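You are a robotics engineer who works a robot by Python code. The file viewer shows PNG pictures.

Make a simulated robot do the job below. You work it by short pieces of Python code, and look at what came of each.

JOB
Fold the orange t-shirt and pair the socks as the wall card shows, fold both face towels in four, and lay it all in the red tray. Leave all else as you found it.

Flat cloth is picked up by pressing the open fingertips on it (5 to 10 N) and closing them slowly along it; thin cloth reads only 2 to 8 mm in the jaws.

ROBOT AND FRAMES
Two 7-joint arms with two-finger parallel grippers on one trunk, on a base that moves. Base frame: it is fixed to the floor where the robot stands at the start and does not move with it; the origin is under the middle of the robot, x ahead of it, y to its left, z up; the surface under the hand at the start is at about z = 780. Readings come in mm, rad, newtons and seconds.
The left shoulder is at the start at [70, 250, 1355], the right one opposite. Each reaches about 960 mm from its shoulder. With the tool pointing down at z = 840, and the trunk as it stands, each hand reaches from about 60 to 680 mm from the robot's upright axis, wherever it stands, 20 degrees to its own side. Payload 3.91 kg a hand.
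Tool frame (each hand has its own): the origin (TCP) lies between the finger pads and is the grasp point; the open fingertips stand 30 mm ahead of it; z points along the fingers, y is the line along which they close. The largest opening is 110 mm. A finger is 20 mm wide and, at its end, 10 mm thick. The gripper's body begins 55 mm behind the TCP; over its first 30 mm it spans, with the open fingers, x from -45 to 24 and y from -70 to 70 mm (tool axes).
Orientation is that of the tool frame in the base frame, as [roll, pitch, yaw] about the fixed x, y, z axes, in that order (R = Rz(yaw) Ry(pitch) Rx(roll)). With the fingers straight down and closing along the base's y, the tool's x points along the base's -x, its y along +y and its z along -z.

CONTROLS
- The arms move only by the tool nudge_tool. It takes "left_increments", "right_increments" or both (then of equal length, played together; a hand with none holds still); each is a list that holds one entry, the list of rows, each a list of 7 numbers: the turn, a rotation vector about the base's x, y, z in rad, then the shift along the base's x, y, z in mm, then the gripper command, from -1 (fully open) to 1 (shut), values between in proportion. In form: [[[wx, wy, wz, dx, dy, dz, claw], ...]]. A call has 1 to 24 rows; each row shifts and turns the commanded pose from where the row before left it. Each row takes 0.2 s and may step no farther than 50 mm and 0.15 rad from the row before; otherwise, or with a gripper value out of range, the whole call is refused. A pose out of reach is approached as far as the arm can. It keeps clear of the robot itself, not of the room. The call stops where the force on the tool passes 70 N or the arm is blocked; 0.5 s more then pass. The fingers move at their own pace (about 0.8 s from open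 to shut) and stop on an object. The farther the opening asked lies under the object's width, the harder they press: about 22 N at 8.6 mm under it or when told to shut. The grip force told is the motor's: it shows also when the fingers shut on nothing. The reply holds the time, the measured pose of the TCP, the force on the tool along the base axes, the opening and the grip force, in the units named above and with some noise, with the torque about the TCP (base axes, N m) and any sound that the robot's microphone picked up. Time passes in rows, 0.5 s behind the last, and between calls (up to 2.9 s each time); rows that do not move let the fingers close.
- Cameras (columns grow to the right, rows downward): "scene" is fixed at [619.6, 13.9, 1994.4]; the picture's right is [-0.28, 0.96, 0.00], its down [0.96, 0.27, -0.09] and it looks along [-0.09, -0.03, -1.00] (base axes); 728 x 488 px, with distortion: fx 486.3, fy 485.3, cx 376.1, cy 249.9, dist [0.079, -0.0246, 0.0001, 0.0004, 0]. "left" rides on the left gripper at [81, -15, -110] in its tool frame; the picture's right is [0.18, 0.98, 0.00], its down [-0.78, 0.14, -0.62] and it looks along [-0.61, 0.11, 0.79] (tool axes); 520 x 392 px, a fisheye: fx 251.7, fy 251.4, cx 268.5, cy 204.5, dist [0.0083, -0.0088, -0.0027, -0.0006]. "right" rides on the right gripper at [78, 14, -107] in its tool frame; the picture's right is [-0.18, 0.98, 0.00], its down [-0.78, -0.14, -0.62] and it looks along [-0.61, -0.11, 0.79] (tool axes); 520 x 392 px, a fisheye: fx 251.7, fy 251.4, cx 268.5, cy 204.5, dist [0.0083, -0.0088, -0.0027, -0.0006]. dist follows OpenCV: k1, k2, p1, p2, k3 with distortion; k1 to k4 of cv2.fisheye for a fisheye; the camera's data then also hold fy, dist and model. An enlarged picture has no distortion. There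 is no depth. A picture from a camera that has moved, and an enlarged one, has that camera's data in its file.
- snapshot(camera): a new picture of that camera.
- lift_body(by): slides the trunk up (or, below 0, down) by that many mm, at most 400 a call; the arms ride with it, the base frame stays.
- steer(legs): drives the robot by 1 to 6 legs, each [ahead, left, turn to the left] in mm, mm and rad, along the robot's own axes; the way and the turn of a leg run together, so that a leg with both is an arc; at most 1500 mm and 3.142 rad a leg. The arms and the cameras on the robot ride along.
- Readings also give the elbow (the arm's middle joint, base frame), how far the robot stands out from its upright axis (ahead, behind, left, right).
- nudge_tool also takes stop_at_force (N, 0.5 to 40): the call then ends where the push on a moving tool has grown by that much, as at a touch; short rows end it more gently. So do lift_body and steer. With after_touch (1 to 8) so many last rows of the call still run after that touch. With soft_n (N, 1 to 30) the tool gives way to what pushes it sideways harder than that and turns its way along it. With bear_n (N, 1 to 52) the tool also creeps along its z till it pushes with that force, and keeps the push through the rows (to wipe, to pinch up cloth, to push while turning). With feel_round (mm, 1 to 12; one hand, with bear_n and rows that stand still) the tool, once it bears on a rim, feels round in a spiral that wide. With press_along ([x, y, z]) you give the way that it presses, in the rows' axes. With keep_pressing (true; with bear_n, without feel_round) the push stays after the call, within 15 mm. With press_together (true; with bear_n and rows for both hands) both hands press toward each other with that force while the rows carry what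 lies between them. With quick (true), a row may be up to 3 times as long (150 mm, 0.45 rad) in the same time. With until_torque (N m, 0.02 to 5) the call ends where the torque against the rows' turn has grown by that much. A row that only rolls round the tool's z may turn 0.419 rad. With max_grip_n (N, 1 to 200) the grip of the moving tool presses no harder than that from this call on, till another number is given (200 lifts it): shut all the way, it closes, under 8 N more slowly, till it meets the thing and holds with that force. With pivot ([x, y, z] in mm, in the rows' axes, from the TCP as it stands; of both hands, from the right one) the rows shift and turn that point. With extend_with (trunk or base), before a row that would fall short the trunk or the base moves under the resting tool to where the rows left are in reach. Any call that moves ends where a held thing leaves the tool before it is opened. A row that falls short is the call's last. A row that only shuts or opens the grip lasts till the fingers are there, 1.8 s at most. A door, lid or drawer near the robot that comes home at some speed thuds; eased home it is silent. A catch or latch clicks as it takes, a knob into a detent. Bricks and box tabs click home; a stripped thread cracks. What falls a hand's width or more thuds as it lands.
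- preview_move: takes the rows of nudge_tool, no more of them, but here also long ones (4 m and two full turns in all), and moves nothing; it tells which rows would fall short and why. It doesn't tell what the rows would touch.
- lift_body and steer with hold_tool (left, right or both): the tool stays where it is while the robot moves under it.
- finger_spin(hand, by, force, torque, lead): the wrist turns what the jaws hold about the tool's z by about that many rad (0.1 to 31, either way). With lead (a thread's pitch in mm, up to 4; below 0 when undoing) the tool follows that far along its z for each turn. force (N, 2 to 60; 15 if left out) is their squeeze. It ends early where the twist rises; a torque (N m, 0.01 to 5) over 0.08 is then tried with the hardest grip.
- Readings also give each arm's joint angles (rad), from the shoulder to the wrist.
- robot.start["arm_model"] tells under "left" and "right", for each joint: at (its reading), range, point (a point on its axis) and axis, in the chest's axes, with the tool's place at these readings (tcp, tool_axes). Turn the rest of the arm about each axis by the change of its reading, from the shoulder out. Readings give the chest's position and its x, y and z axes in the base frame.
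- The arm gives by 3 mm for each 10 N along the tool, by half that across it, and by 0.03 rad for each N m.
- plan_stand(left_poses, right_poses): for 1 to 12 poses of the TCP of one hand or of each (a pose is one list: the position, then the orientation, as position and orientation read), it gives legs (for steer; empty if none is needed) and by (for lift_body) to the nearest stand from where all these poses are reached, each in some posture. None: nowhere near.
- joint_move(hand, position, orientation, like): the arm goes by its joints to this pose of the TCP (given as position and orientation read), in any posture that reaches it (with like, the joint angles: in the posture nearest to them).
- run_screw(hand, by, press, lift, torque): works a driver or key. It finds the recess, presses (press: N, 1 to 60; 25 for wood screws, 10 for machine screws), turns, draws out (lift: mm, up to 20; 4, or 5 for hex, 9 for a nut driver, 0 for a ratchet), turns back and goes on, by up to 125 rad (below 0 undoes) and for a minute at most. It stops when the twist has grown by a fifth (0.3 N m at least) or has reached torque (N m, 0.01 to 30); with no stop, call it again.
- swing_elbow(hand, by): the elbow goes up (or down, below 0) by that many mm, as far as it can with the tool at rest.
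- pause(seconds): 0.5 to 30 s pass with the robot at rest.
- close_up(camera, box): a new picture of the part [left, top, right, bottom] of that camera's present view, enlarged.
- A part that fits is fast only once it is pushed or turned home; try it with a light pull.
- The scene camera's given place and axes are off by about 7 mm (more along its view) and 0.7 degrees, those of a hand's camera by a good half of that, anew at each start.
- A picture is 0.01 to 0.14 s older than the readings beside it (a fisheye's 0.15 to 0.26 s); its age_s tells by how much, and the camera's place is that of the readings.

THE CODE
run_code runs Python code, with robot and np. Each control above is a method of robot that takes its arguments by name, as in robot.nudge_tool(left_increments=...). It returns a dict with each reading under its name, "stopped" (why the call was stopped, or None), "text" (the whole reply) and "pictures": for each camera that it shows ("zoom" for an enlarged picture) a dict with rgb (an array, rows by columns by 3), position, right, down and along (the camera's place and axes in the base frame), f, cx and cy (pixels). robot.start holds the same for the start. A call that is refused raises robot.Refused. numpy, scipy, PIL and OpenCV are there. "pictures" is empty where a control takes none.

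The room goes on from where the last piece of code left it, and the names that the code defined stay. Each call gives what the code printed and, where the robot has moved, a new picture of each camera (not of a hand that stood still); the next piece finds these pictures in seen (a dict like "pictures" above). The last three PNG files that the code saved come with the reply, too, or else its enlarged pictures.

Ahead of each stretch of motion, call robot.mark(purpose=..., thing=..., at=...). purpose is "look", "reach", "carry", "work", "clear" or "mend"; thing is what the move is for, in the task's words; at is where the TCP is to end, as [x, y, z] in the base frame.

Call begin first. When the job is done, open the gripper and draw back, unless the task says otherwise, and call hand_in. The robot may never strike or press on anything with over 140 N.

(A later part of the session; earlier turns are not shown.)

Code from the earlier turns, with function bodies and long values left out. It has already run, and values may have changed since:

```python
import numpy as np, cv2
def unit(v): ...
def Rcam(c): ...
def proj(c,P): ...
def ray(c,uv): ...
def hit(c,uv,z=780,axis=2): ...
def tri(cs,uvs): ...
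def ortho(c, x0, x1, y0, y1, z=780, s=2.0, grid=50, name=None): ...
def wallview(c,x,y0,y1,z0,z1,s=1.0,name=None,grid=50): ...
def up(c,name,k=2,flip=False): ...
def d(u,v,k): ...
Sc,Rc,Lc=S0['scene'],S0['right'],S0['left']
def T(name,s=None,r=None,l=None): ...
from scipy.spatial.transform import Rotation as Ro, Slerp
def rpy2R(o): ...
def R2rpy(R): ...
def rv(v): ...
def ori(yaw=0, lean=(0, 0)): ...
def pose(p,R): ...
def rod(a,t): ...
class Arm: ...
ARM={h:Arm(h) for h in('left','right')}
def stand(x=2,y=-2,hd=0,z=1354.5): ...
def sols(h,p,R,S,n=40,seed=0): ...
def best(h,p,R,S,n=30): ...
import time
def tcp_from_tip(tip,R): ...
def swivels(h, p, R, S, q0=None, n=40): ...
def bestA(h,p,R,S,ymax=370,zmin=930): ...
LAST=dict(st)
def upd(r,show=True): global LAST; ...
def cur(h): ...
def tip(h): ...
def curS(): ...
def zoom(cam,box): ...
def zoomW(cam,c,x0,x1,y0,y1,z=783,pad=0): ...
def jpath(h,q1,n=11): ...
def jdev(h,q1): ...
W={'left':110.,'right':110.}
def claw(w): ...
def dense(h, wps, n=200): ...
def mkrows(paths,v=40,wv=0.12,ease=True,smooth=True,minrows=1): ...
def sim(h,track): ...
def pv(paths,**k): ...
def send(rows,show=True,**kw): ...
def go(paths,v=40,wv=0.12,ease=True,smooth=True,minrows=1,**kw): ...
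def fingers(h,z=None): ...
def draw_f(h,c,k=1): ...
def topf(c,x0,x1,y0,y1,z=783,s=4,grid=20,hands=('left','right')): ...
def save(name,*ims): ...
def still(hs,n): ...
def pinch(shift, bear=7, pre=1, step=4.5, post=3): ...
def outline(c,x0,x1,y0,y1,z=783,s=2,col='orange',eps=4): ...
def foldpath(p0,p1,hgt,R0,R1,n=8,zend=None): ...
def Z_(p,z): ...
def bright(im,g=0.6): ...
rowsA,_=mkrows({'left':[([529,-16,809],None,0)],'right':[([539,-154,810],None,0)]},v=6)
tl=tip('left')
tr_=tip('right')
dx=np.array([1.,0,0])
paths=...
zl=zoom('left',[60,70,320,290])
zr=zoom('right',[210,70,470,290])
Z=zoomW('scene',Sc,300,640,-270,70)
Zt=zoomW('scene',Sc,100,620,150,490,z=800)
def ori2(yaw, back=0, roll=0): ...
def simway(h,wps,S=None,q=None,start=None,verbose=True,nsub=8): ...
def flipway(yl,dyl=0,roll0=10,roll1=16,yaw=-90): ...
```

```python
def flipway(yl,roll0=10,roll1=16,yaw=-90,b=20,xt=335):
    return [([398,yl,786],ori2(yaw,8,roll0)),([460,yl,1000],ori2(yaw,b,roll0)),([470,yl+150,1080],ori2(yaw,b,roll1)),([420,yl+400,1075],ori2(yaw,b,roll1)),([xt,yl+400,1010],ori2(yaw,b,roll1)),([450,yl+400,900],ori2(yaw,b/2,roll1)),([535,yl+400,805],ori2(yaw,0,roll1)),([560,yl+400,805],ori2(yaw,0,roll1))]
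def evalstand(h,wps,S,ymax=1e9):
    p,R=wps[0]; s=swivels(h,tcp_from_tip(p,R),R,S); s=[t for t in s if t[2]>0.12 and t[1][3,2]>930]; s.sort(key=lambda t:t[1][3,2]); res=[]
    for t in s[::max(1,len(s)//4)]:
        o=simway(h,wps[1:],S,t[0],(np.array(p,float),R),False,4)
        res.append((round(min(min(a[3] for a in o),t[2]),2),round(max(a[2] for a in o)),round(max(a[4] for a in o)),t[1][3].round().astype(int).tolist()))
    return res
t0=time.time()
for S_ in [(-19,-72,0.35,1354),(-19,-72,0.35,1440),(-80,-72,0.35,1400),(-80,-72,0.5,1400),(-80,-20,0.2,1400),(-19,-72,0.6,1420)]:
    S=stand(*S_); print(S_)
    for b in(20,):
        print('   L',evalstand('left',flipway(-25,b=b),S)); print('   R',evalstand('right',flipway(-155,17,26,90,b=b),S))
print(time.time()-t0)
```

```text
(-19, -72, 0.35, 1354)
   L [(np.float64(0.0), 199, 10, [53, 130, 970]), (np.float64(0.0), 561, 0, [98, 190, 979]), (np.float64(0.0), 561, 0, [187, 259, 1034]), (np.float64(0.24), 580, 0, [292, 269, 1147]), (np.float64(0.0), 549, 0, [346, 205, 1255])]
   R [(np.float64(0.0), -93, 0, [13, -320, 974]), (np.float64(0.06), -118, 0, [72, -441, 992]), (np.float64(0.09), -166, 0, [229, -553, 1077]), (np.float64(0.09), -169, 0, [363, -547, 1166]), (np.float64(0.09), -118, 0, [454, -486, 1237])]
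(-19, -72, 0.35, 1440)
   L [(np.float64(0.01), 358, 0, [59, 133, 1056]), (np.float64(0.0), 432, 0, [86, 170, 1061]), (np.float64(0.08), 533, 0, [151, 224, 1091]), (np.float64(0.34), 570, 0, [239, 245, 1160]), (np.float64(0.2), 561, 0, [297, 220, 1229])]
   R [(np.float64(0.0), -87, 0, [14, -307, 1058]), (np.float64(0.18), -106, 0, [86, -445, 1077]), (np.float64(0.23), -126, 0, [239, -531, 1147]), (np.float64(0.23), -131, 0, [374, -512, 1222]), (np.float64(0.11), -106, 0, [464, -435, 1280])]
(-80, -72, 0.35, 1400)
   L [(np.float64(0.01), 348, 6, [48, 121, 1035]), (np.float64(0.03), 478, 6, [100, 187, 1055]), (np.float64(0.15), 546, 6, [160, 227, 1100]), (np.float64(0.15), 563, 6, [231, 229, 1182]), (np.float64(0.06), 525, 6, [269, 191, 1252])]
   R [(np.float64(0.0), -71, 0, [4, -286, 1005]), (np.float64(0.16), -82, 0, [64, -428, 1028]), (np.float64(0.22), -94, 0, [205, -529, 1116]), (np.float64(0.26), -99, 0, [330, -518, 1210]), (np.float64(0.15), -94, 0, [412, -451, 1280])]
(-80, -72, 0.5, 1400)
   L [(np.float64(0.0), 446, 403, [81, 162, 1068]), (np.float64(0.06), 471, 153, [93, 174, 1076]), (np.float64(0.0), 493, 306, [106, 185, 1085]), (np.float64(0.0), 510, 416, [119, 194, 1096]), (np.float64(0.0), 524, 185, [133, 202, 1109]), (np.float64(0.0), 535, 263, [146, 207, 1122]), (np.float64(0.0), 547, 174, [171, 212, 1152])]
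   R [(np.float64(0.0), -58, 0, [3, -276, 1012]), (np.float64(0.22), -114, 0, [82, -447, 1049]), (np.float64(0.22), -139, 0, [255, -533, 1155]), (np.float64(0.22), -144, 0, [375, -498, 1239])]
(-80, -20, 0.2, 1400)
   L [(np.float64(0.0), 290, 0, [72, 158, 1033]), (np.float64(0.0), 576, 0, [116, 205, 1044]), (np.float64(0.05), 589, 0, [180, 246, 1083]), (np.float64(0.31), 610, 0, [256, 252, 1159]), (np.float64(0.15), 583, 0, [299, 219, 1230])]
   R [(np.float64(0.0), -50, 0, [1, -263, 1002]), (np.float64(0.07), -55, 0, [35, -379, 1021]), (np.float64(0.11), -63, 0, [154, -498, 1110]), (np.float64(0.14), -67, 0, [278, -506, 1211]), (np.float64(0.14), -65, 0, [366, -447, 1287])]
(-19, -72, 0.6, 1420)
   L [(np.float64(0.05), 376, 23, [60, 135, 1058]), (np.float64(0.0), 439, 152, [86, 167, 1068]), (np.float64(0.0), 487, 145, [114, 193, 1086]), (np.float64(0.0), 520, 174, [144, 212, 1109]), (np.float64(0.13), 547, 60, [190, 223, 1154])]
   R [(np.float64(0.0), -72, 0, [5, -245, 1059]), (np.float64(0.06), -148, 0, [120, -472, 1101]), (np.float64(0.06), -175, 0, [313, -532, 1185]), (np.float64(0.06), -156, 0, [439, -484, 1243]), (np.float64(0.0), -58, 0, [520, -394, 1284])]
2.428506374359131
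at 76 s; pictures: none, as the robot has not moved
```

```python
def flipway(yl,roll0=10,roll1=16,yaw=-90,b=55,xt=345):
    return [([398,yl,786],ori2(yaw,10,roll0)),([480,yl,1000],ori2(yaw,b,roll0)),([510,yl+150,1080],ori2(yaw,b+5,roll1)),([470,yl+400,1075],ori2(yaw,b+5,roll1)),([xt,yl+400,1010],ori2(yaw,b-10,roll1)),([450,yl+400,900],ori2(yaw,b/2-5,roll1)),([535,yl+400,805],ori2(yaw,0,roll1)),([560,yl+400,805],ori2(yaw,0,roll1))]
def evalstand(h,wps,S,ymax=1e9):
    p,R=wps[0]; s=swivels(h,tcp_from_tip(p,R),R,S); s=[t for t in s if t[2]>0.1 and t[1][3,2]>900]; s.sort(key=lambda t:t[1][3,2]); res=[]
    for t in (s[:10:2] if h=='left' else s[len(s)//3::max(1,len(s)//4)]):
        o=simway(h,wps[1:],S,t[0],(np.array(p,float),R),False,4)
        res.append((round(float(min(min(a[3] for a in o),t[2])),2),round(max(a[2] for a in o)),round(max(a[4] for a in o)),t[1][3].round().astype(int).tolist()))
    return res
for S_ in [(-19,-72,0,1354),(-19,-72,0.2,1354),(-19,-72,0.35,1354),(-19,-72,0.35,1420),(-70,-72,0.35,1380),(-19,0,0,1400),(-19,-72,0.5,1400)]:
    S=stand(*S_); print(S_)
    print('   L',evalstand('left',flipway(-25),S)); print('   R',evalstand('right',flipway(-155,17,26,90),S))
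```

```text
(-19, -72, 0, 1354)
   L [(0.0, 506, 0, [71, 164, 955]), (0.0, 540, 0, [89, 185, 956]), (0.0, 435, 0, [39, 116, 959]), (0.0, 399, 0, [25, 90, 965]), (0.0, 364, 0, [13, 64, 973])]
   R [(0.0, -146, 53, [93, -475, 988]), (0.0, -146, 53, [210, -549, 1068]), (0.0, -146, 53, [334, -539, 1178])]
(-19, -72, 0.2, 1354)
   L [(0.08, 492, 0, [64, 155, 961]), (0.08, 529, 0, [80, 176, 963]), (0.08, 555, 0, [98, 196, 967]), (0.08, 568, 0, [116, 214, 973]), (0.08, 578, 0, [155, 245, 990])]
   R [(0.02, -103, 0, [116, -496, 1005]), (0.14, -140, 0, [259, -560, 1095]), (0.14, -159, 0, [387, -528, 1196])]
(-19, -72, 0.35, 1354)
   L [(0.15, 449, 0, [47, 132, 968]), (0.15, 411, 0, [34, 109, 969]), (0.14, 373, 0, [22, 86, 972]), (0.15, 546, 0, [111, 211, 985]), (0.15, 564, 0, [148, 240, 1005])]
   R [(0.06, -109, 0, [135, -511, 1026]), (0.06, -156, 0, [286, -561, 1114]), (0.06, -155, 0, [402, -528, 1194])]
(-19, -72, 0.35, 1420)
   L [(0.25, 473, 0, [53, 141, 1034]), (0.28, 499, 0, [67, 160, 1036]), (0.28, 519, 0, [82, 179, 1040]), (0.28, 534, 0, [99, 195, 1045]), (0.28, 554, 0, [134, 223, 1062])]
   R [(0.12, -96, 0, [128, -493, 1081]), (0.21, -133, 0, [278, -542, 1155]), (0.21, -148, 0, [402, -503, 1228])]
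(-70, -72, 0.35, 1380)
   L [(0.15, 420, 0, [34, 112, 1008]), (0.1, 384, 0, [23, 90, 1010]), (0.26, 506, 0, [72, 169, 1016]), (0.31, 539, 0, [103, 201, 1031]), (0.31, 558, 0, [135, 226, 1053])]
   R [(0.14, -90, 0, [107, -485, 1037]), (0.21, -119, 0, [248, -545, 1130]), (0.21, -134, 0, [361, -514, 1218])]
(-19, 0, 0, 1400)
   L [(0.03, 576, 0, [94, 194, 1007]), (0.03, 536, 0, [77, 175, 1008]), (0.03, 496, 0, [61, 154, 1012]), (0.03, 456, 0, [46, 132, 1018]), (0.03, 637, 0, [194, 267, 1028])]
   R [(0.0, -79, 0, [43, -405, 1032]), (0.01, -82, 0, [164, -507, 1118]), (0.06, -97, 0, [297, -505, 1220])]
(-19, -72, 0.5, 1400)
   L [(0.17, 435, 0, [40, 122, 1023]), (0.2, 463, 0, [53, 142, 1025]), (0.25, 506, 0, [81, 178, 1034]), (0.28, 535, 0, [113, 208, 1050]), (0.29, 554, 0, [147, 230, 1074])]
   R [(0.1, -109, 0, [157, -512, 1092]), (0.1, -161, 0, [331, -541, 1175]), (0.1, -145, 0, [448, -483, 1239])]
at 76 s; pictures: none, as the robot has not moved
```

```python
def lowest(h,p,R,S,q):
    s=swivels(h,tcp_from_tip(p,R),R,S,q0=q); s=[t for t in s if t[2]>0.03]
    t=min(s,key=lambda t:t[1][3,2]); return t
S=stand(-19,-72,0.35,1400)
wl=flipway(-25); 
s=swivels('left',tcp_from_tip(*wl[0]),wl[0][1],S); s=[t for t in s if t[2]>0.2]
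for t in (min(s,key=lambda t:abs(t[1][3,0]-250)),min(s,key=lambda t:abs(t[1][3,0]-100))):
    print('start elbow',t[1][3].round())
    o=simway('left',wl[1:3],S,t[0],(np.array(wl[0][0],float),wl[0][1]))
    t2=lowest('left',*wl[2],S,o[-1][0]); print(' swing to',t2[1][3].round(),t2[0].round(2))
    o=simway('left',wl[3:],S,t2[0],(np.array(wl[2][0],float),wl[2][1]))
wr=flipway(-155,17,26,90)
s=swivels('right',tcp_from_tip(*wr[0]),wr[0][1],S); t=min(s,key=lambda t:abs(t[1][3,2]-1200)); print(t[1][3].round())
o=simway('right',wr[1:],S,t[0],(np.array(wr[0][0],float),wr[0][1]))
```

```text
start elbow [ 247.  263. 1133.]
  left tip [ 480.  -25. 1000.] elb [ 292.  298. 1207.] ymax 298 wr [ 303.  -63. 1124.] m 0.36(j6) err 0 q [ 1.08  0.02 -1.92  1.81  0.06 -1.64  0.17]
  left tip [ 510.  125. 1080.] elb [ 263.  418. 1277.] ymax 418 wr [ 327.   64. 1186.] m 0.35(j6) err 0 q [ 1.26  0.33 -1.89  2.02  0.08 -1.62  0.13]
 swing to [  18.  160. 1005.] [ 0.07 -0.08 -0.66  2.02 -0.6  -1.22 -1.18]
  left tip [ 470.  375. 1075.] elb [ -51.  338. 1029.] ymax 338 wr [ 287.  314. 1181.] m 0.37(j2) err 0 q [ 0.06  0.38 -0.24  2.11  0.02 -1.05 -1.3 ]
  left tip [ 345.  375. 1010.] elb [-158.  352. 1054.] ymax 352 wr [ 195.  314. 1160.] m 0.24(j4) err 0 q [-0.21  0.52 -0.18  2.27  0.08 -1.18 -1.31]
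  left tip [450. 375. 900.] elb [   5.  343. 1034.] ymax 354 wr [ 369.  314. 1095.] m 0.29(j4) err 0 q [ 0.21  0.35 -0.41  1.74  0.09 -1.43 -1.43]
  left tip [535. 375. 805.] elb [ 170.  304. 1081.] ymax 340 wr [ 535.  314. 1017.] m 0.52(j2) err 0 q [ 0.59  0.12 -0.52  0.94  0.09 -1.45 -1.54]
  left tip [560. 375. 805.] elb [ 199.  296. 1099.] ymax 303 wr [ 560.  314. 1017.] m 0.47(j2) err 0 q [ 0.67  0.07 -0.52  0.8   0.09 -1.39 -1.55]
start elbow [ 102.  201. 1027.]
  left tip [ 480.  -25. 1000.] elb [ 121.  248. 1039.] ymax 248 wr [ 303.  -63. 1124.] m 0.38(j2) err 0 q [ 0.43  0.05 -1.31  1.81 -0.46 -1.5  -0.52]
  left tip [ 510.  125. 1080.] elb [ 119.  349. 1071.] ymax 349 wr [ 327.   64. 1186.] m 0.48(j2) err 0 q [ 0.53  0.29 -1.14  2.02 -0.36 -1.51 -0.61]
 swing to [  17.  157. 1005.] [ 0.07 -0.09 -0.65  2.02 -0.6  -1.21 -1.19]
  left tip [ 470.  375. 1075.] elb [ -50.  335. 1028.] ymax 335 wr [ 287.  314. 1181.] m 0.36(j2) err 0 q [ 0.06  0.37 -0.24  2.11  0.02 -1.05 -1.31]
  left tip [ 345.  375. 1010.] elb [-158.  349. 1053.] ymax 349 wr [ 195.  314. 1160.] m 0.24(j4) err 0 q [-0.21  0.51 -0.17  2.27  0.08 -1.18 -1.32]
  left tip [450. 375. 900.] elb [   5.  340. 1033.] ymax 351 wr [ 369.  314. 1095.] m 0.29(j4) err 0 q [ 0.2   0.34 -0.4   1.74  0.09 -1.43 -1.44]
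  left tip [535. 375. 805.] elb [ 170.  303. 1080.] ymax 337 wr [ 535.  314. 1017.] m 0.52(j2) err 0 q [ 0.59  0.11 -0.51  0.94  0.09 -1.45 -1.55]
  left tip [560. 375. 805.] elb [ 199.  295. 1099.] ymax 302 wr [ 560.  314. 1017.] m 0.47(j2) err 0 q [ 0.67  0.07 -0.52  0.8   0.09 -1.39 -1.56]
[ 375. -527. 1199.]
  right tip [ 480. -155. 1000.] elb [ 357. -568. 1236.] ymax -537 wr [ 308. -219. 1121.] m 0.17(j4) err 0 q [ 0.61  1.1  -1.59  2.34 -0.42 -1.27  0.34]
  right tip [ 510.   -5. 1080.] elb [ 423. -462. 1195.] ymax -462 wr [ 339. -101. 1179.] m 0.17(j4) err 0 q [ 0.8   0.79 -1.51  2.29 -0.25 -1.35  0.15]
  right tip [ 470.  245. 1075.] elb [ 423. -199. 1141.] ymax -199 wr [ 299.  149. 1174.] m 0.26(j4) err 0 q [ 0.86  0.11 -1.5   1.78 -0.22 -1.51  0.08]
  right tip [ 345.  245. 1010.] elb [ 362. -182. 1090.] ymax -182 wr [ 205.  148. 1150.] m 0.40(j6) err 0 q [ 0.68  0.01 -1.54  1.82 -0.18 -1.61  0.18]
  right tip [450. 245. 900.] elb [ 383. -222. 1096.] ymax -191 wr [ 374.  149. 1083.] m 0.44(j2) err 0 q [ 0.69  0.12 -1.34  1.51  0.28 -1.14  0.06]
  right tip [535. 245. 805.] elb [ 392. -173. 1118.] ymax -173 wr [ 535.  149. 1003.] m 0.42(j2) err 0 q [ 0.77  0.02 -1.21  0.89  0.96 -0.88 -0.48]
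  right tip [560. 245. 805.] elb [ 396. -159. 1127.] ymax -159 wr [ 560.  149. 1003.] m 0.39(j2) err 0 q [ 0.8  -0.01 -1.19  0.78  1.02 -0.87 -0.57]
at 76 s; pictures: none, as the robot has not moved
```

```python
zh=zoom('scene',[590,0,728,130]); save('a.png',zh['rgb'])
for uv in [(662,40),(680,20),(700,5),(665,8),(685,10)]:
    print(uv,hit(Sc,uv,465,1).round(),hit(Sc,uv,410,1).round())
print('door frame',hit(Sc,(605,110),460,1).round(),hit(Sc,(725,15),460,1).round())
```

```text
(662, 40) [[-95. 465. 932.]] [[  -8.  410. 1062.]]
(680, 20) [[-107.  465.  990.]] [[ -18.  410. 1112.]]
(700, 5) [[ -99.  465. 1054.]] [[ -11.  410. 1169.]]
(665, 8) [[-189.  465.  903.]] [[ -90.  410. 1036.]]
(685, 10) [[-123.  465.  999.]] [[ -33.  410. 1121.]]
door frame [[-15. 460. 723.]] [[ -13.  460. 1158.]]
at 76 s; pictures: a.png
```

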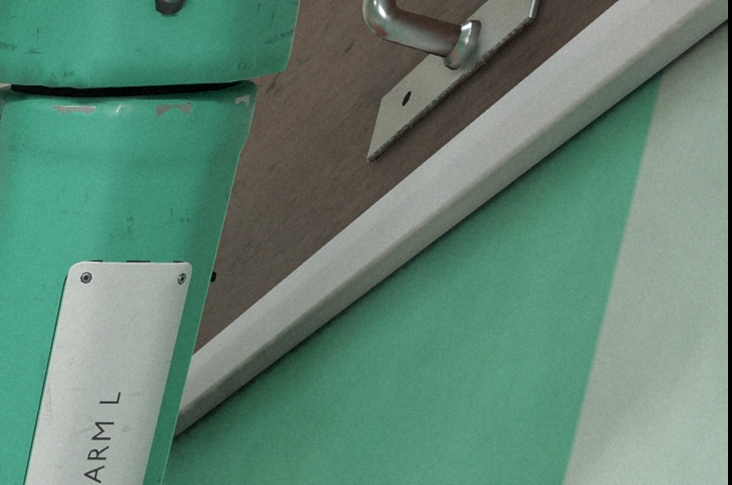

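```python
def flipway(yl,roll0=10,roll1=18,yaw=-90,b=48,xt=350):
    return [([398,yl,786],ori2(yaw,10,roll0)),([480,yl,1000],ori2(yaw,b-5,roll0)),([500,yl+130,1080],ori2(yaw,b,roll1)),([480,yl+280,1080],ori2(yaw,b,roll1)),([430,yl+400,1075],ori2(yaw,b,roll1)),([xt,yl+400,1010],ori2(yaw,30,roll1)),([450,yl+400,900],ori2(yaw,12,roll1)),([535,yl+400,805],ori2(yaw,0,roll1)),([560,yl+400,805],ori2(yaw,0,roll1))]
for S_ in [(-19,-72,0.33,1390)]:
    S=stand(*S_); wl=flipway(-25)
    s=swivels('left',tcp_from_tip(*wl[0]),wl[0][1],S); s=[t for t in s if t[2]>0.1]
    t=min(s,key=lambda t:t[1][3,2]); print('start elbow',t[1][3].round(),t[0].round(2))
    o=simway('left',wl[1:],S,t[0],(np.array(wl[0][0],float),wl[0][1]))
    t2=lowest('left',*wl[3],S,o[2][0]); print(' swing to',t2[1][3].round(),t2[0].round(2))
    o=simway('left',wl[4:],S,t2[0],(np.array(wl[3][0],float),wl[3][1]))
    wr=flipway(-155,15,24,90)
    s=swivels('right',tcp_from_tip(*wr[0]),wr[0][1],S); t=min(s,key=lambda t:abs(t[1][3,2]-1200)); print(t[1][3].round())
    o=simway('right',wr[1:],S,t[0],(np.array(wr[0][0],float),wr[0][1]))
```

```text
start elbow [  44.  129. 1002.] [ 0.11 -0.17 -0.86  1.42 -0.26 -1.56 -1.02]
  left tip [ 480.  -25. 1000.] elb [  69.  148. 1006.] ymax 148 wr [ 332.  -63. 1158.] m 0.25(j2) err 0 q [ 0.19 -0.14 -0.97  1.83 -0.5  -1.54 -0.96]
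  left tip [ 500.  105. 1080.] elb [  92.  211. 1012.] ymax 211 wr [ 344.   37. 1220.] m 0.28(j2) err 0 q [ 0.29 -0.01 -0.81  2.02 -0.47 -1.64 -1.09]
  left tip [ 480.  255. 1080.] elb [  40.  311. 1017.] ymax 311 wr [ 324.  187. 1220.] m 0.35(j4) err 0 q [ 0.24  0.26 -0.55  2.16 -0.19 -1.53 -1.19]
  left tip [ 430.  375. 1075.] elb [ -44.  387. 1043.] ymax 387 wr [ 274.  307. 1215.] m 0.28(j4) err 0 q [ 0.11  0.51 -0.29  2.23  0.09 -1.38 -1.24]
  left tip [ 350.  375. 1010.] elb [ -86.  400. 1054.] ymax 400 wr [ 245.  307. 1191.] m 0.25(j4) err 0 q [ 0.    0.59 -0.3   2.26  0.17 -1.58 -1.28]
  left tip [450. 375. 900.] elb [  46.  367. 1042.] ymax 397 wr [ 406.  307. 1105.] m 0.31(j4) err 0 q [ 0.32  0.39 -0.5   1.69  0.15 -1.64 -1.4 ]
  left tip [535. 375. 805.] elb [ 169.  319. 1072.] ymax 363 wr [ 535.  307. 1014.] m 0.38(j6) err 0 q [ 0.59  0.17 -0.59  1.    0.13 -1.48 -1.48]
  left tip [560. 375. 805.] elb [ 197.  309. 1088.] ymax 318 wr [ 560.  307. 1014.] m 0.53(j2) err 0 q [ 0.66  0.13 -0.6   0.87  0.13 -1.44 -1.5 ]
 swing to [ 30. 174. 996.] [ 0.09 -0.07 -0.31  2.16 -0.33 -1.43 -1.56]
  left tip [ 430.  375. 1075.] elb [-17. 247. 995.] ymax 247 wr [ 274.  307. 1215.] m 0.28(j4) err 0 q [ 0.04  0.13 -0.04  2.23 -0.01 -1.39 -1.67]
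  left tip [ 350.  375. 1010.] elb [-66. 255. 997.] ymax 255 wr [ 245.  307. 1191.] m 0.25(j4) err 0 q [-0.07  0.19 -0.04  2.26 -0.01 -1.62 -1.72]
  left tip [450. 375. 900.] elb [  52.  262. 1007.] ymax 262 wr [ 406.  307. 1105.] m 0.31(j4) err 0 q [ 0.22  0.11 -0.19  1.69 -0.13 -1.64 -1.71]
  left tip [535. 375. 805.] elb [ 170.  258. 1054.] ymax 261 wr [ 535.  307. 1014.] m 0.38(j6) err 0 q [ 0.52  0.01 -0.25  1.   -0.18 -1.48 -1.67]
  left tip [560. 375. 805.] elb [ 197.  257. 1073.] ymax 258 wr [ 560.  307. 1014.] m 0.39(j2) err 0 q [ 0.6  -0.01 -0.25  0.87 -0.18 -1.43 -1.66]
[ 389. -519. 1200.]
  right tip [ 480. -155. 1000.] elb [ 382. -564. 1261.] ymax -529 wr [ 335. -212. 1155.] m 0.13(j4) err 0 q [ 0.88  1.1  -1.71  2.38 -0.03 -1.25  0.31]
  right tip [ 500.  -25. 1080.] elb [ 447. -471. 1241.] ymax -471 wr [ 351. -115. 1214.] m 0.12(j4) err 0 q [ 1.02  0.83 -1.61  2.36  0.09 -1.36  0.24]
  right tip [ 480.  125. 1080.] elb [ 478. -304. 1200.] ymax -304 wr [ 331.   35. 1214.] m 0.18(j4) err 0 q [ 1.04  0.39 -1.58  2.1   0.14 -1.54  0.25]
  right tip [ 430.  245. 1075.] elb [ 450. -173. 1184.] ymax -173 wr [ 281.  155. 1209.] m 0.39(j6) err 0 q [ 1.03  0.05 -1.59  1.83  0.12 -1.62  0.27]
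  right tip [ 350.  245. 1010.] elb [ 413. -173. 1135.] ymax -172 wr [ 249.  155. 1184.] m 0.39(j6) err 0 q [ 0.87  0.02 -1.55  1.83  0.25 -1.57  0.34]
  right tip [450. 245. 900.] elb [ 418. -214. 1126.] ymax -183 wr [ 408.  155. 1097.] m 0.44(j2) err 0 q [ 0.84  0.12 -1.43  1.46  0.6  -1.12  0.08]
  right tip [535. 245. 805.] elb [ 404. -169. 1127.] ymax -169 wr [ 535.  155. 1006.] m 0.40(j2) err 0 q [ 0.84  0.   -1.34  0.88  1.04 -0.88 -0.42]
  right tip [560. 245. 805.] elb [ 406. -156. 1135.] ymax -156 wr [ 560.  155. 1006.] m 0.37(j2) err 0 q [ 0.86 -0.03 -1.31  0.77  1.1  -0.87 -0.52]
at 76 s; pictures: none, as the robot has not moved
```

```python
paths={'left':[([500,-24,850],ori2(-90,5,5),46),([377,-30,842],ori2(-90,9,9),46)],'right':[([508,-157,850],ori2(90,5,7),46),([383,-158,842],ori2(90,9,14),46)]}
robot.mark(purpose='reach',thing='orange t-shirt (the fold, to turn it face up)',at=[372,-35,871])
if pv(paths):
    r=go(paths,show=False)
    t=lowest('left',tip('left'),cur('left')[1],curS(),LAST['left_joint angles']); print(LAST['left_elbow'],t[1][3].round(),t[0].round(2))
    r=upd(robot.swing_elbow(hand='left',by=float(t[1][3,2]-LAST['left_elbow'][2]+3)))
    zl=zoom('left',[170,60,370,260]); zr=zoom('right',[170,60,370,260])
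    save('a.png',zl['rgb'],zr['rgb'])
    save('b.png',topf(zl,320,460,-100,40,795),topf(zr,320,460,-230,-90,795))
    Z=zoomW('scene',Sc,300,640,-270,70); ortho(Z,300,640,-270,70,z=795,s=2.4,grid=20,name='top.png')
```

```text
rows 7
  sim left elb end [ 323.  304. 1088.] ymax 307.0 zmin 1088.0 margin 0.33 err 0.1 q [ 0.8   0.37 -1.59  1.9   0.63 -1.68 -0.01]
  sim right elb end [ 355. -544. 1215.] ymax -423.0 zmin 1215.0 margin 0.47 err 0.0 q [ 1.17  0.63 -2.03  2.04  0.7  -0.92  0.15]
  preview: every row is in reach
[319.0, 305.1, 1087.0] [ 70. 165. 956.] [ 0.01  0.   -0.7   1.89 -0.22 -1.87 -0.93]
t 79.4 stopped None
  left p [372.6 -35.5 871.4] tip [377.4 -30.9 842.1] o [ 2.98 -0.15  1.6 ] F [-0.3, 0.0, -0.1] w 46.6 g 0.0 
     elb [132.0, 229.1, 966.1] q [ 0.18  0.17 -0.9   1.91  0.02 -1.9  -0.66]
  right p [ 378.6 -165.2  871.1] tip [ 383.1 -158.1  842.3] o [-2.98  0.24 -1.53] F [-0.7, -0.4, -0.1] w 46.4 g 0.1 
     elb [350.0, -545.9, 1210.0] q [ 1.15  0.64 -2.01  2.04  0.7  -0.95  0.14]
  base [-19.4, -72.1, 0.001] chest [-15.5, -74.0, 1354.3]
   ['stops so far: 1']
at 79 s; pictures: scene, right, left, a.png, b.png, top.png
```

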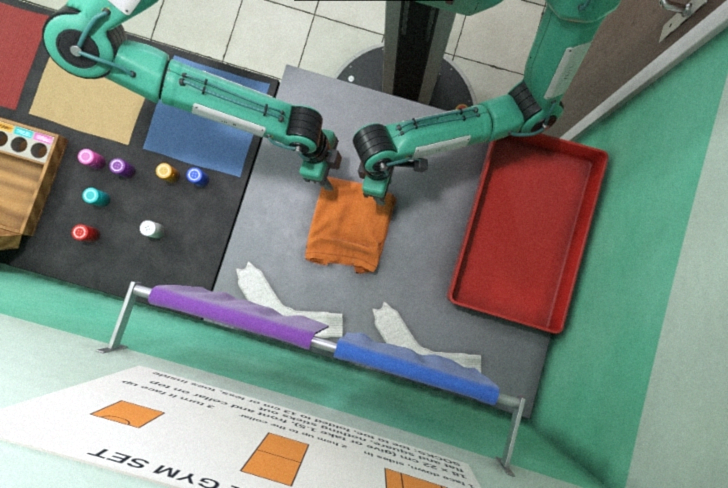

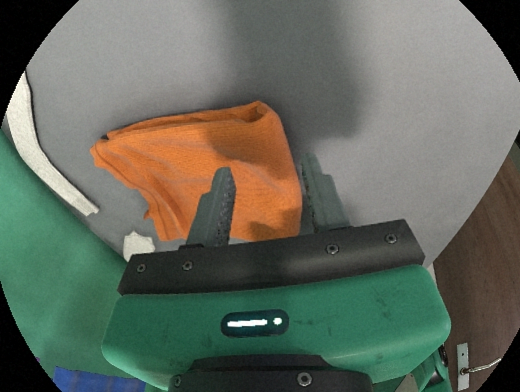

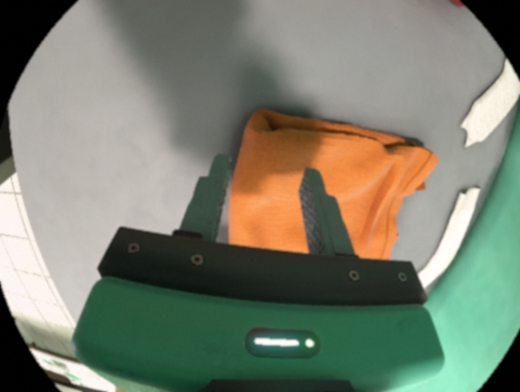

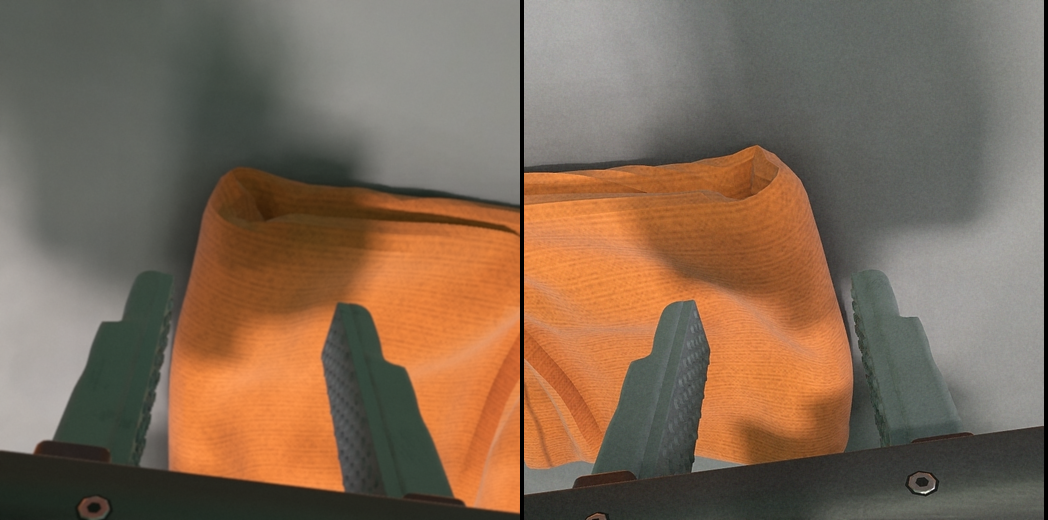

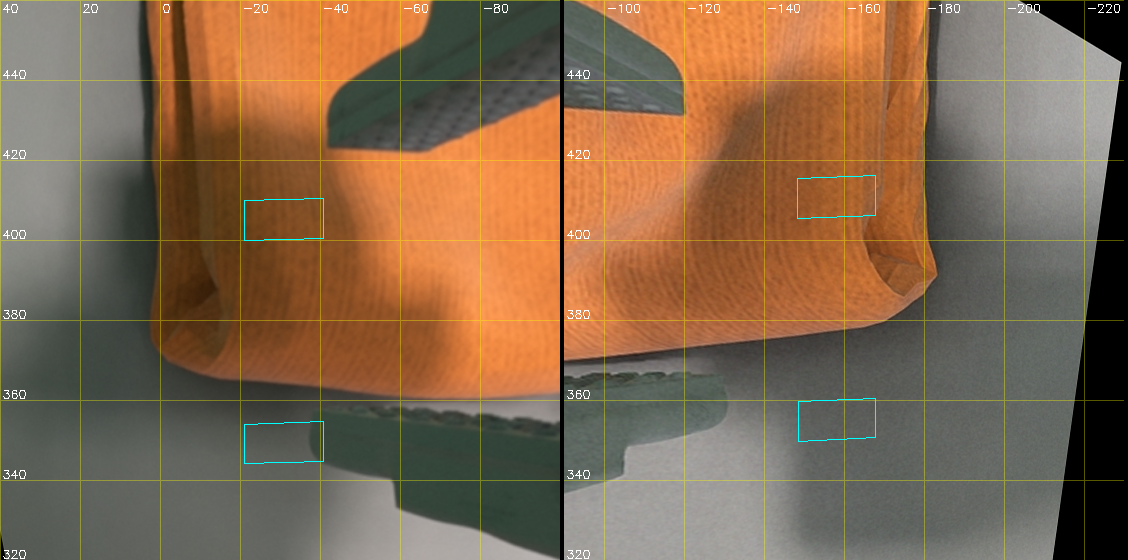

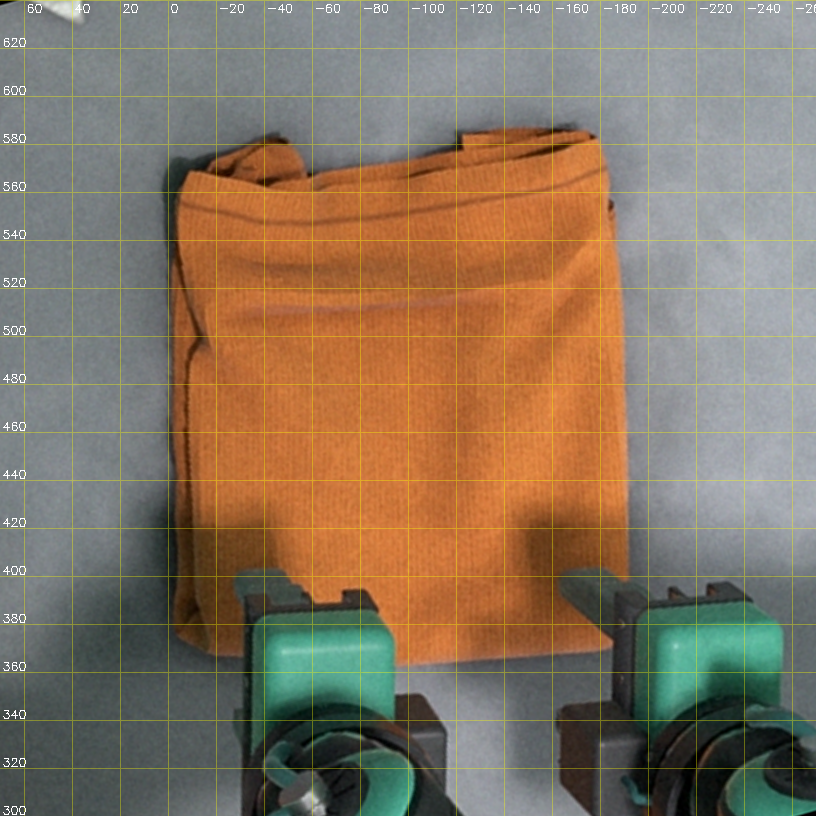

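```python
robot.mark(purpose='reach',thing='orange t-shirt (the fold, to turn it face up)',at=[372,-33,815])
r=go({'left':[([376,-30,794],None,46)],'right':[([387,-159,796],None,46)]},v=14,show=False)
r=send(still(['left','right'],7),bear_n=10)
zl=zoom('left',[180,90,360,250]); zr=zoom('right',[180,90,360,250]); save('a.png',bright(zl['rgb'],.8),zr['rgb'])
```

```text
t 82.4 stopped None
  left p [372.  -33.5 815.1] tip [376.6 -29.  785.8] o [ 2.98 -0.15  1.6 ] F [-2.7, -1.2, 9.7] w 46.6 g 0.1 
     elb [121.9, 234.9, 965.0] q [ 0.15  0.18 -0.92  1.78  0.01 -1.75 -0.65]
  right p [ 383.3 -164.7  817. ] tip [ 387.8 -157.6  788.2] o [-2.98  0.23 -1.53] F [-1.0, -4.6, 8.6] w 46.2 g 0.1 
     elb [344.9, -532.1, 1181.1] q [ 1.06  0.59 -2.02  1.9   0.65 -0.87  0.11]
  base [-19.4, -72.1, 0.001] chest [-17.4, -74.8, 1354.2]
   ['left_mean force: [-1.36, -1.03, 5.42]', 'right_mean force: [-0.99, -1.58, 3.94]', "left joints allow a turn about the tool's z of: [3.491, -1.571]", "right joints allow a turn about the tool's z of: [2.443, -2.967]", 'stops so far: 1']
at 82 s; pictures: scene, right, left, a.png
```

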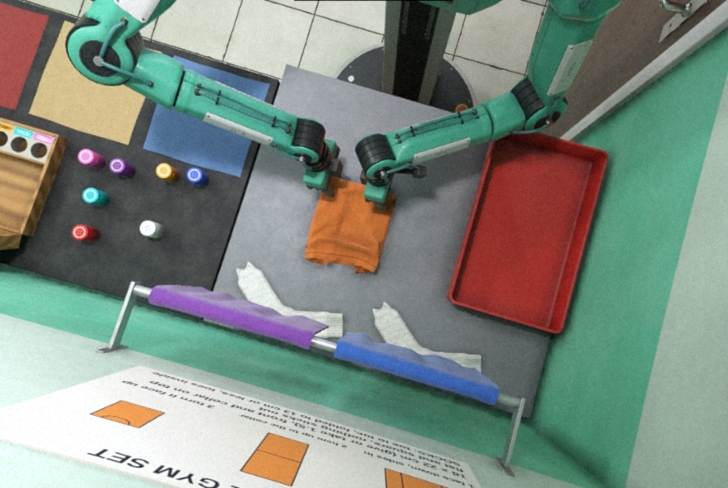

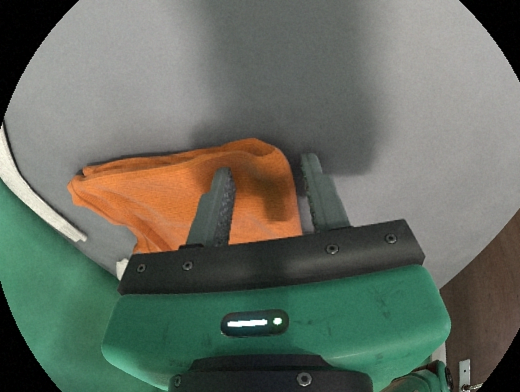

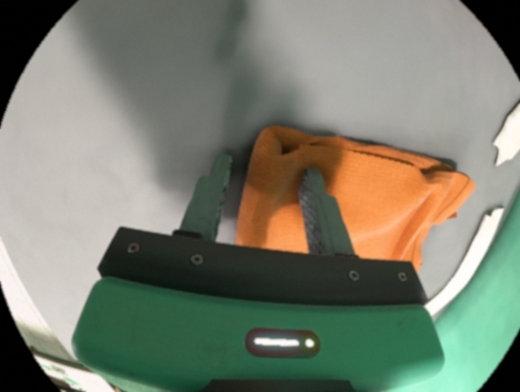

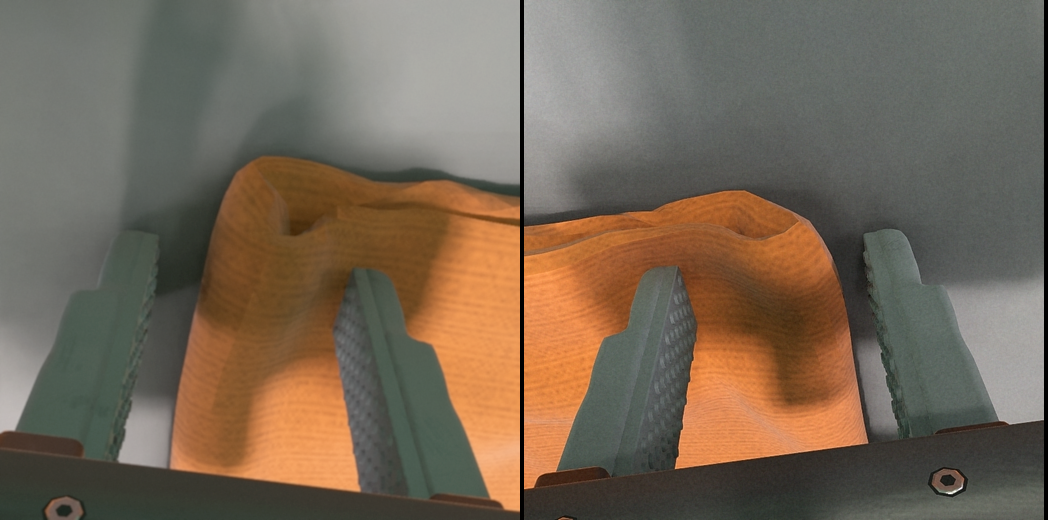

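```python
def clamp(hs,sgn,axis,dlean,wend=14,bear=8,n=8,pre=0,post=4):
    # sgn[h]: sign of tool y toward the inner (still) finger; axis: base axis of the extra lean
    rows={}
    for h in hs:
        p,R=cur(h); w0=W[h]; piv=p+R@[0,sgn[h]*w0/2,30]; rr=[[0,0,0,0,0,0,claw(w0)] for i in range(pre)]; pp,Rp=p,R
        th0=np.degrees(np.arcsin(abs(R[2,1])))
        for i in range(1,n+1):
            w=w0+(wend-w0)*i/n; f=((w0+6)/(w+6)-1)/((w0+6)/(wend+6)-1)
            Rn=rv(np.array(axis[h] if isinstance(axis,dict) else axis,float)*np.radians(dlean)*f)@R; pn=piv-Rn@[0,sgn[h]*w/2,30]
            rr.append([*map(float,Ro.from_matrix(Rn@Rp.T).as_rotvec()),*map(float,pn-pp),claw(w)]); pp,Rp=pn,Rn
        for i in range(post): rr.append([0,0,0,0,0,0,claw(max(0,wend-5*(i+1)))])
        rows[h]=rr
    return send(rows,bear_n=bear)
robot.mark(purpose='work',thing='orange t-shirt (pinch the fold)',at=[383,-33,815])
r=clamp(['left','right'],{'left':1,'right':-1},[0,-1,0],11)
zl=zoom('left',[180,90,360,250]); zr=zoom('right',[180,90,360,250]); save('a.png',bright(zl['rgb'],.8),zr['rgb'])
Z=zoomW('scene',Sc,300,640,-270,70); ortho(Z,300,640,-270,70,z=795,s=2.4,grid=20,name='top.png')
```

```text
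t 85.2 stopped None
  left p [383.8 -32.9 815.3] tip [394.2 -28.4 787.5] o [ 2.78 -0.14  1.62] F [0.5, -1.3, 8.3] w 8.7 g 20.5 
     elb [115.0, 249.1, 966.0] q [ 0.14  0.22 -0.98  1.81 -0.15 -1.62 -0.57]
  right p [ 394.4 -162.6  816.8] tip [ 404.3 -155.2  789.5] o [-2.78  0.23 -1.48] F [-2.6, -0.4, 8.5] w 9.7 g 22.0 
     elb [328.0, -538.2, 1160.9] q [ 0.98  0.61 -1.98  1.93  0.35 -0.93  0.22]
  base [-19.3, -72.1, 0.001] chest [-17.3, -74.0, 1354.4]
   ['left_mean force: [-0.32, -1.14, 8.15]', 'right_mean force: [-2.52, -0.3, 7.82]', "left joints allow a turn about the tool's z of: [3.665, -1.745]", "right joints allow a turn about the tool's z of: [2.443, -2.967]", 'stops so far: 1']
at 85 s; pictures: scene, right, left, a.png, top.png
```

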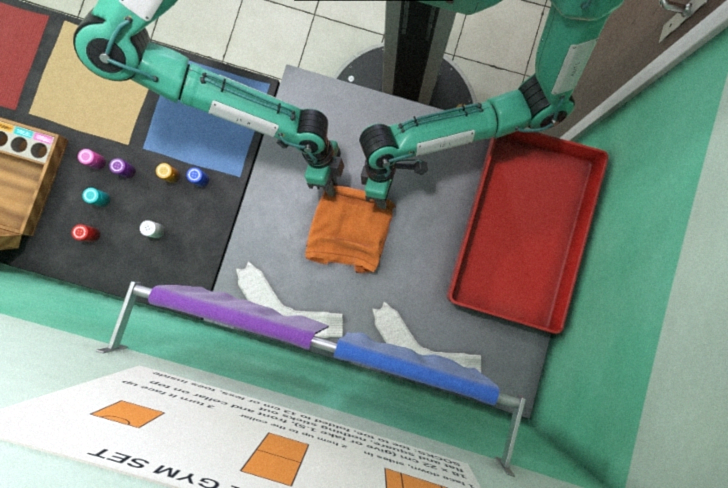

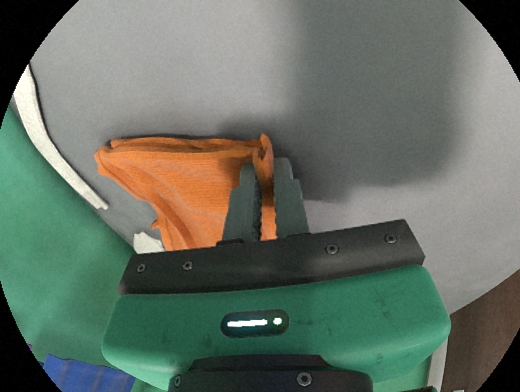

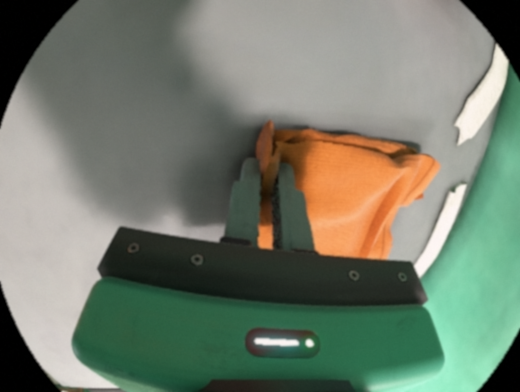

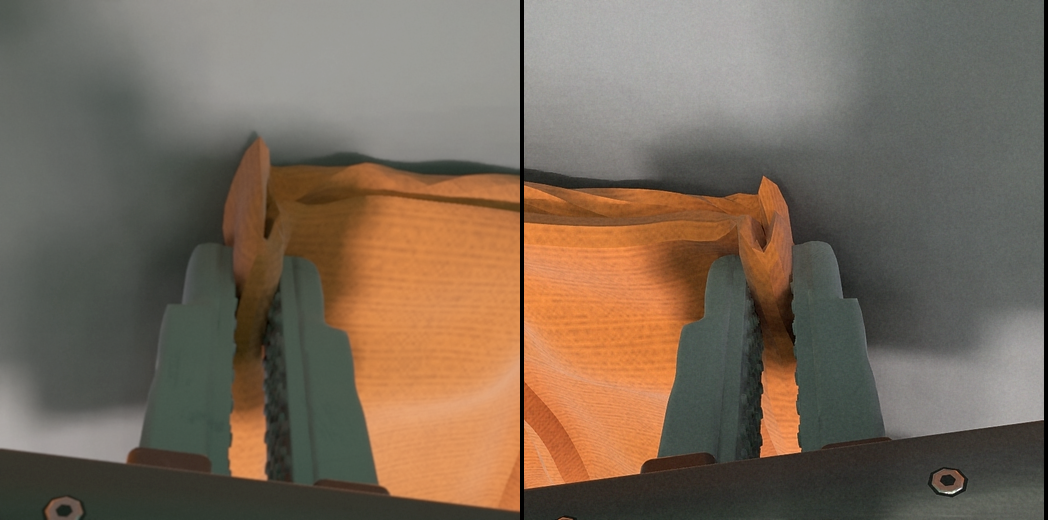

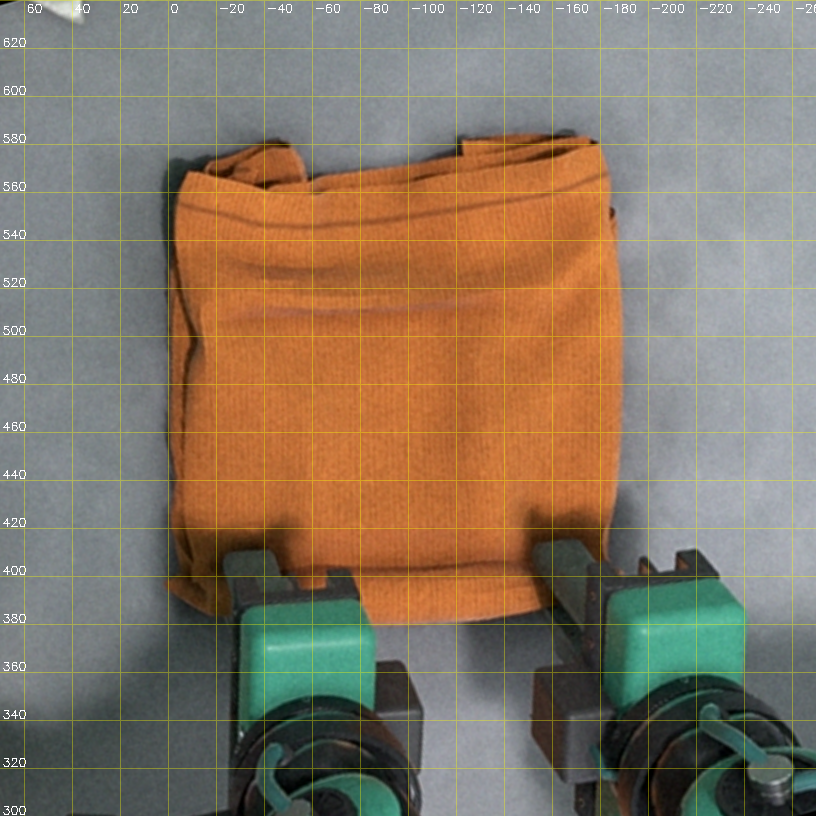

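```python
DX=tip('right')-tip('left'); print(DX)
DX=np.array([8.,-128,1.5])
def pair(p,back,rl,rr,yaw=0):
    Y=rv([0,0,np.radians(yaw)]); p=np.array(p,float)
    return (p,Y@ori2(-90,back,rl),None),(p+Y@DX,Y@ori2(90,back,rr),None)
def P2(*ws): return {'left':[w[0] for w in ws],'right':[w[1] for w in ws]}
paths=P2(pair([415,-28,835],24,9,14),pair([470,-28,930],34,10,15),pair([500,-26,1000],42,12,17),pair([505,-15,1055],46,14,19))
robot.mark(purpose='carry',thing='orange t-shirt (turn it face up, into the red tray)',at=[484,-22,1075])
if pv(paths,v=22,wv=0.08):
    r=go(paths,v=22,wv=0.08)
```

```text
[  10.04025142 -126.88002673    1.90319887]
rows 14
  sim left elb end [ 239.  225. 1006.] ymax 248.0 zmin 966.0 margin 0.04 err 0.2 q [ 0.47  0.16 -0.96  2.1  -0.34 -1.97 -0.7 ]
  sim right elb end [ 348. -577. 1277.] ymax -538.0 zmin 1162.0 margin 0.26 err 0.1 q [ 1.33  0.73 -1.81  2.26  0.31 -1.12  0.16]
  preview: every row is in reach
t 88.8 stopped None
  left p [ 483.9  -21.7 1071.7] tip [ 504.6  -14.4 1051.2] o [ 2.34 -0.17  1.75] F [-0.6, -1.3, -0.4] w 7.7 g 18.6 
     elb [238.0, 224.9, 1003.1] q [ 0.46  0.16 -0.96  2.11 -0.34 -1.98 -0.7 ]
  right p [ 493.4 -153.7 1072.5] tip [ 513.7 -144.  1052.7] o [-2.32  0.23 -1.33] F [-2.0, 0.4, -1.1] w 8.2 g 18.1 
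     elb [349.9, -577.0, 1273.9] q [ 1.32  0.74 -1.81  2.27  0.31 -1.13  0.16]
  base [-19.4, -72.1, 0.001] chest [-15.1, -74.3, 1353.7]
   ["left joints allow a turn about the tool's z of: [2.443, -1.571]", "right joints allow a turn about the tool's z of: [2.443, -2.967]", 'stops so far: 1']
at 89 s; pictures: scene, right, left
```

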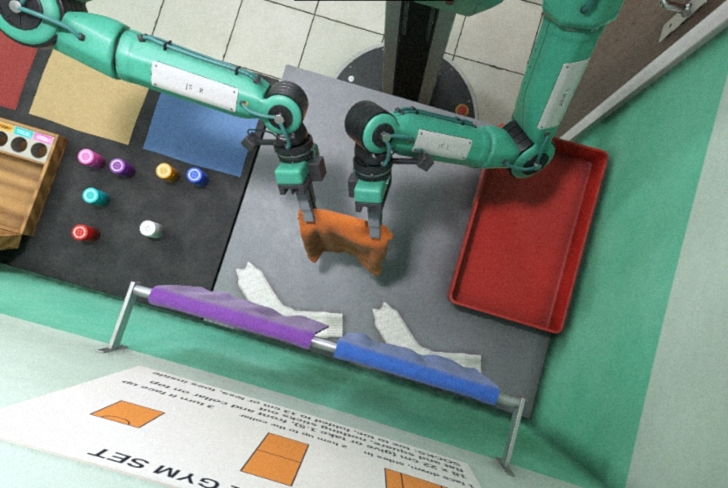

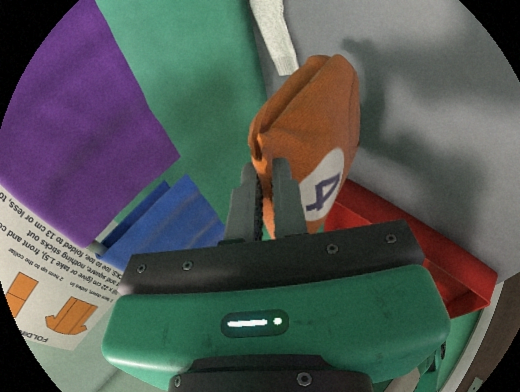

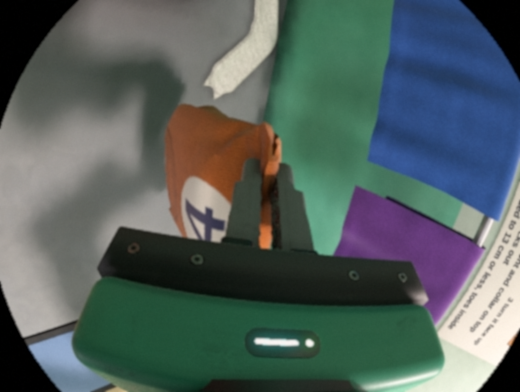

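```python
S6=dict(seen)
S6z={'left':zoom('left',[300,0,520,330]),'right':zoom('right',[0,0,260,300])}
zl=zoom('left',[130,70,330,270]); zr=zoom('right',[210,40,410,240]); save('a.png',bright(zl['rgb'],.8),bright(zr['rgb'],.8))
save('b.png',zoom('scene',[270,190,420,290])['rgb'][::-1,::-1])
up(S6z['left'],'l.png',1); 
save('c.png',bright(S6z['left']['rgb'],.8),bright(S6z['right']['rgb'],.8))
import os; os.remove('l.png')
```

```text
at 90 s; pictures: a.png, b.png, c.png
```

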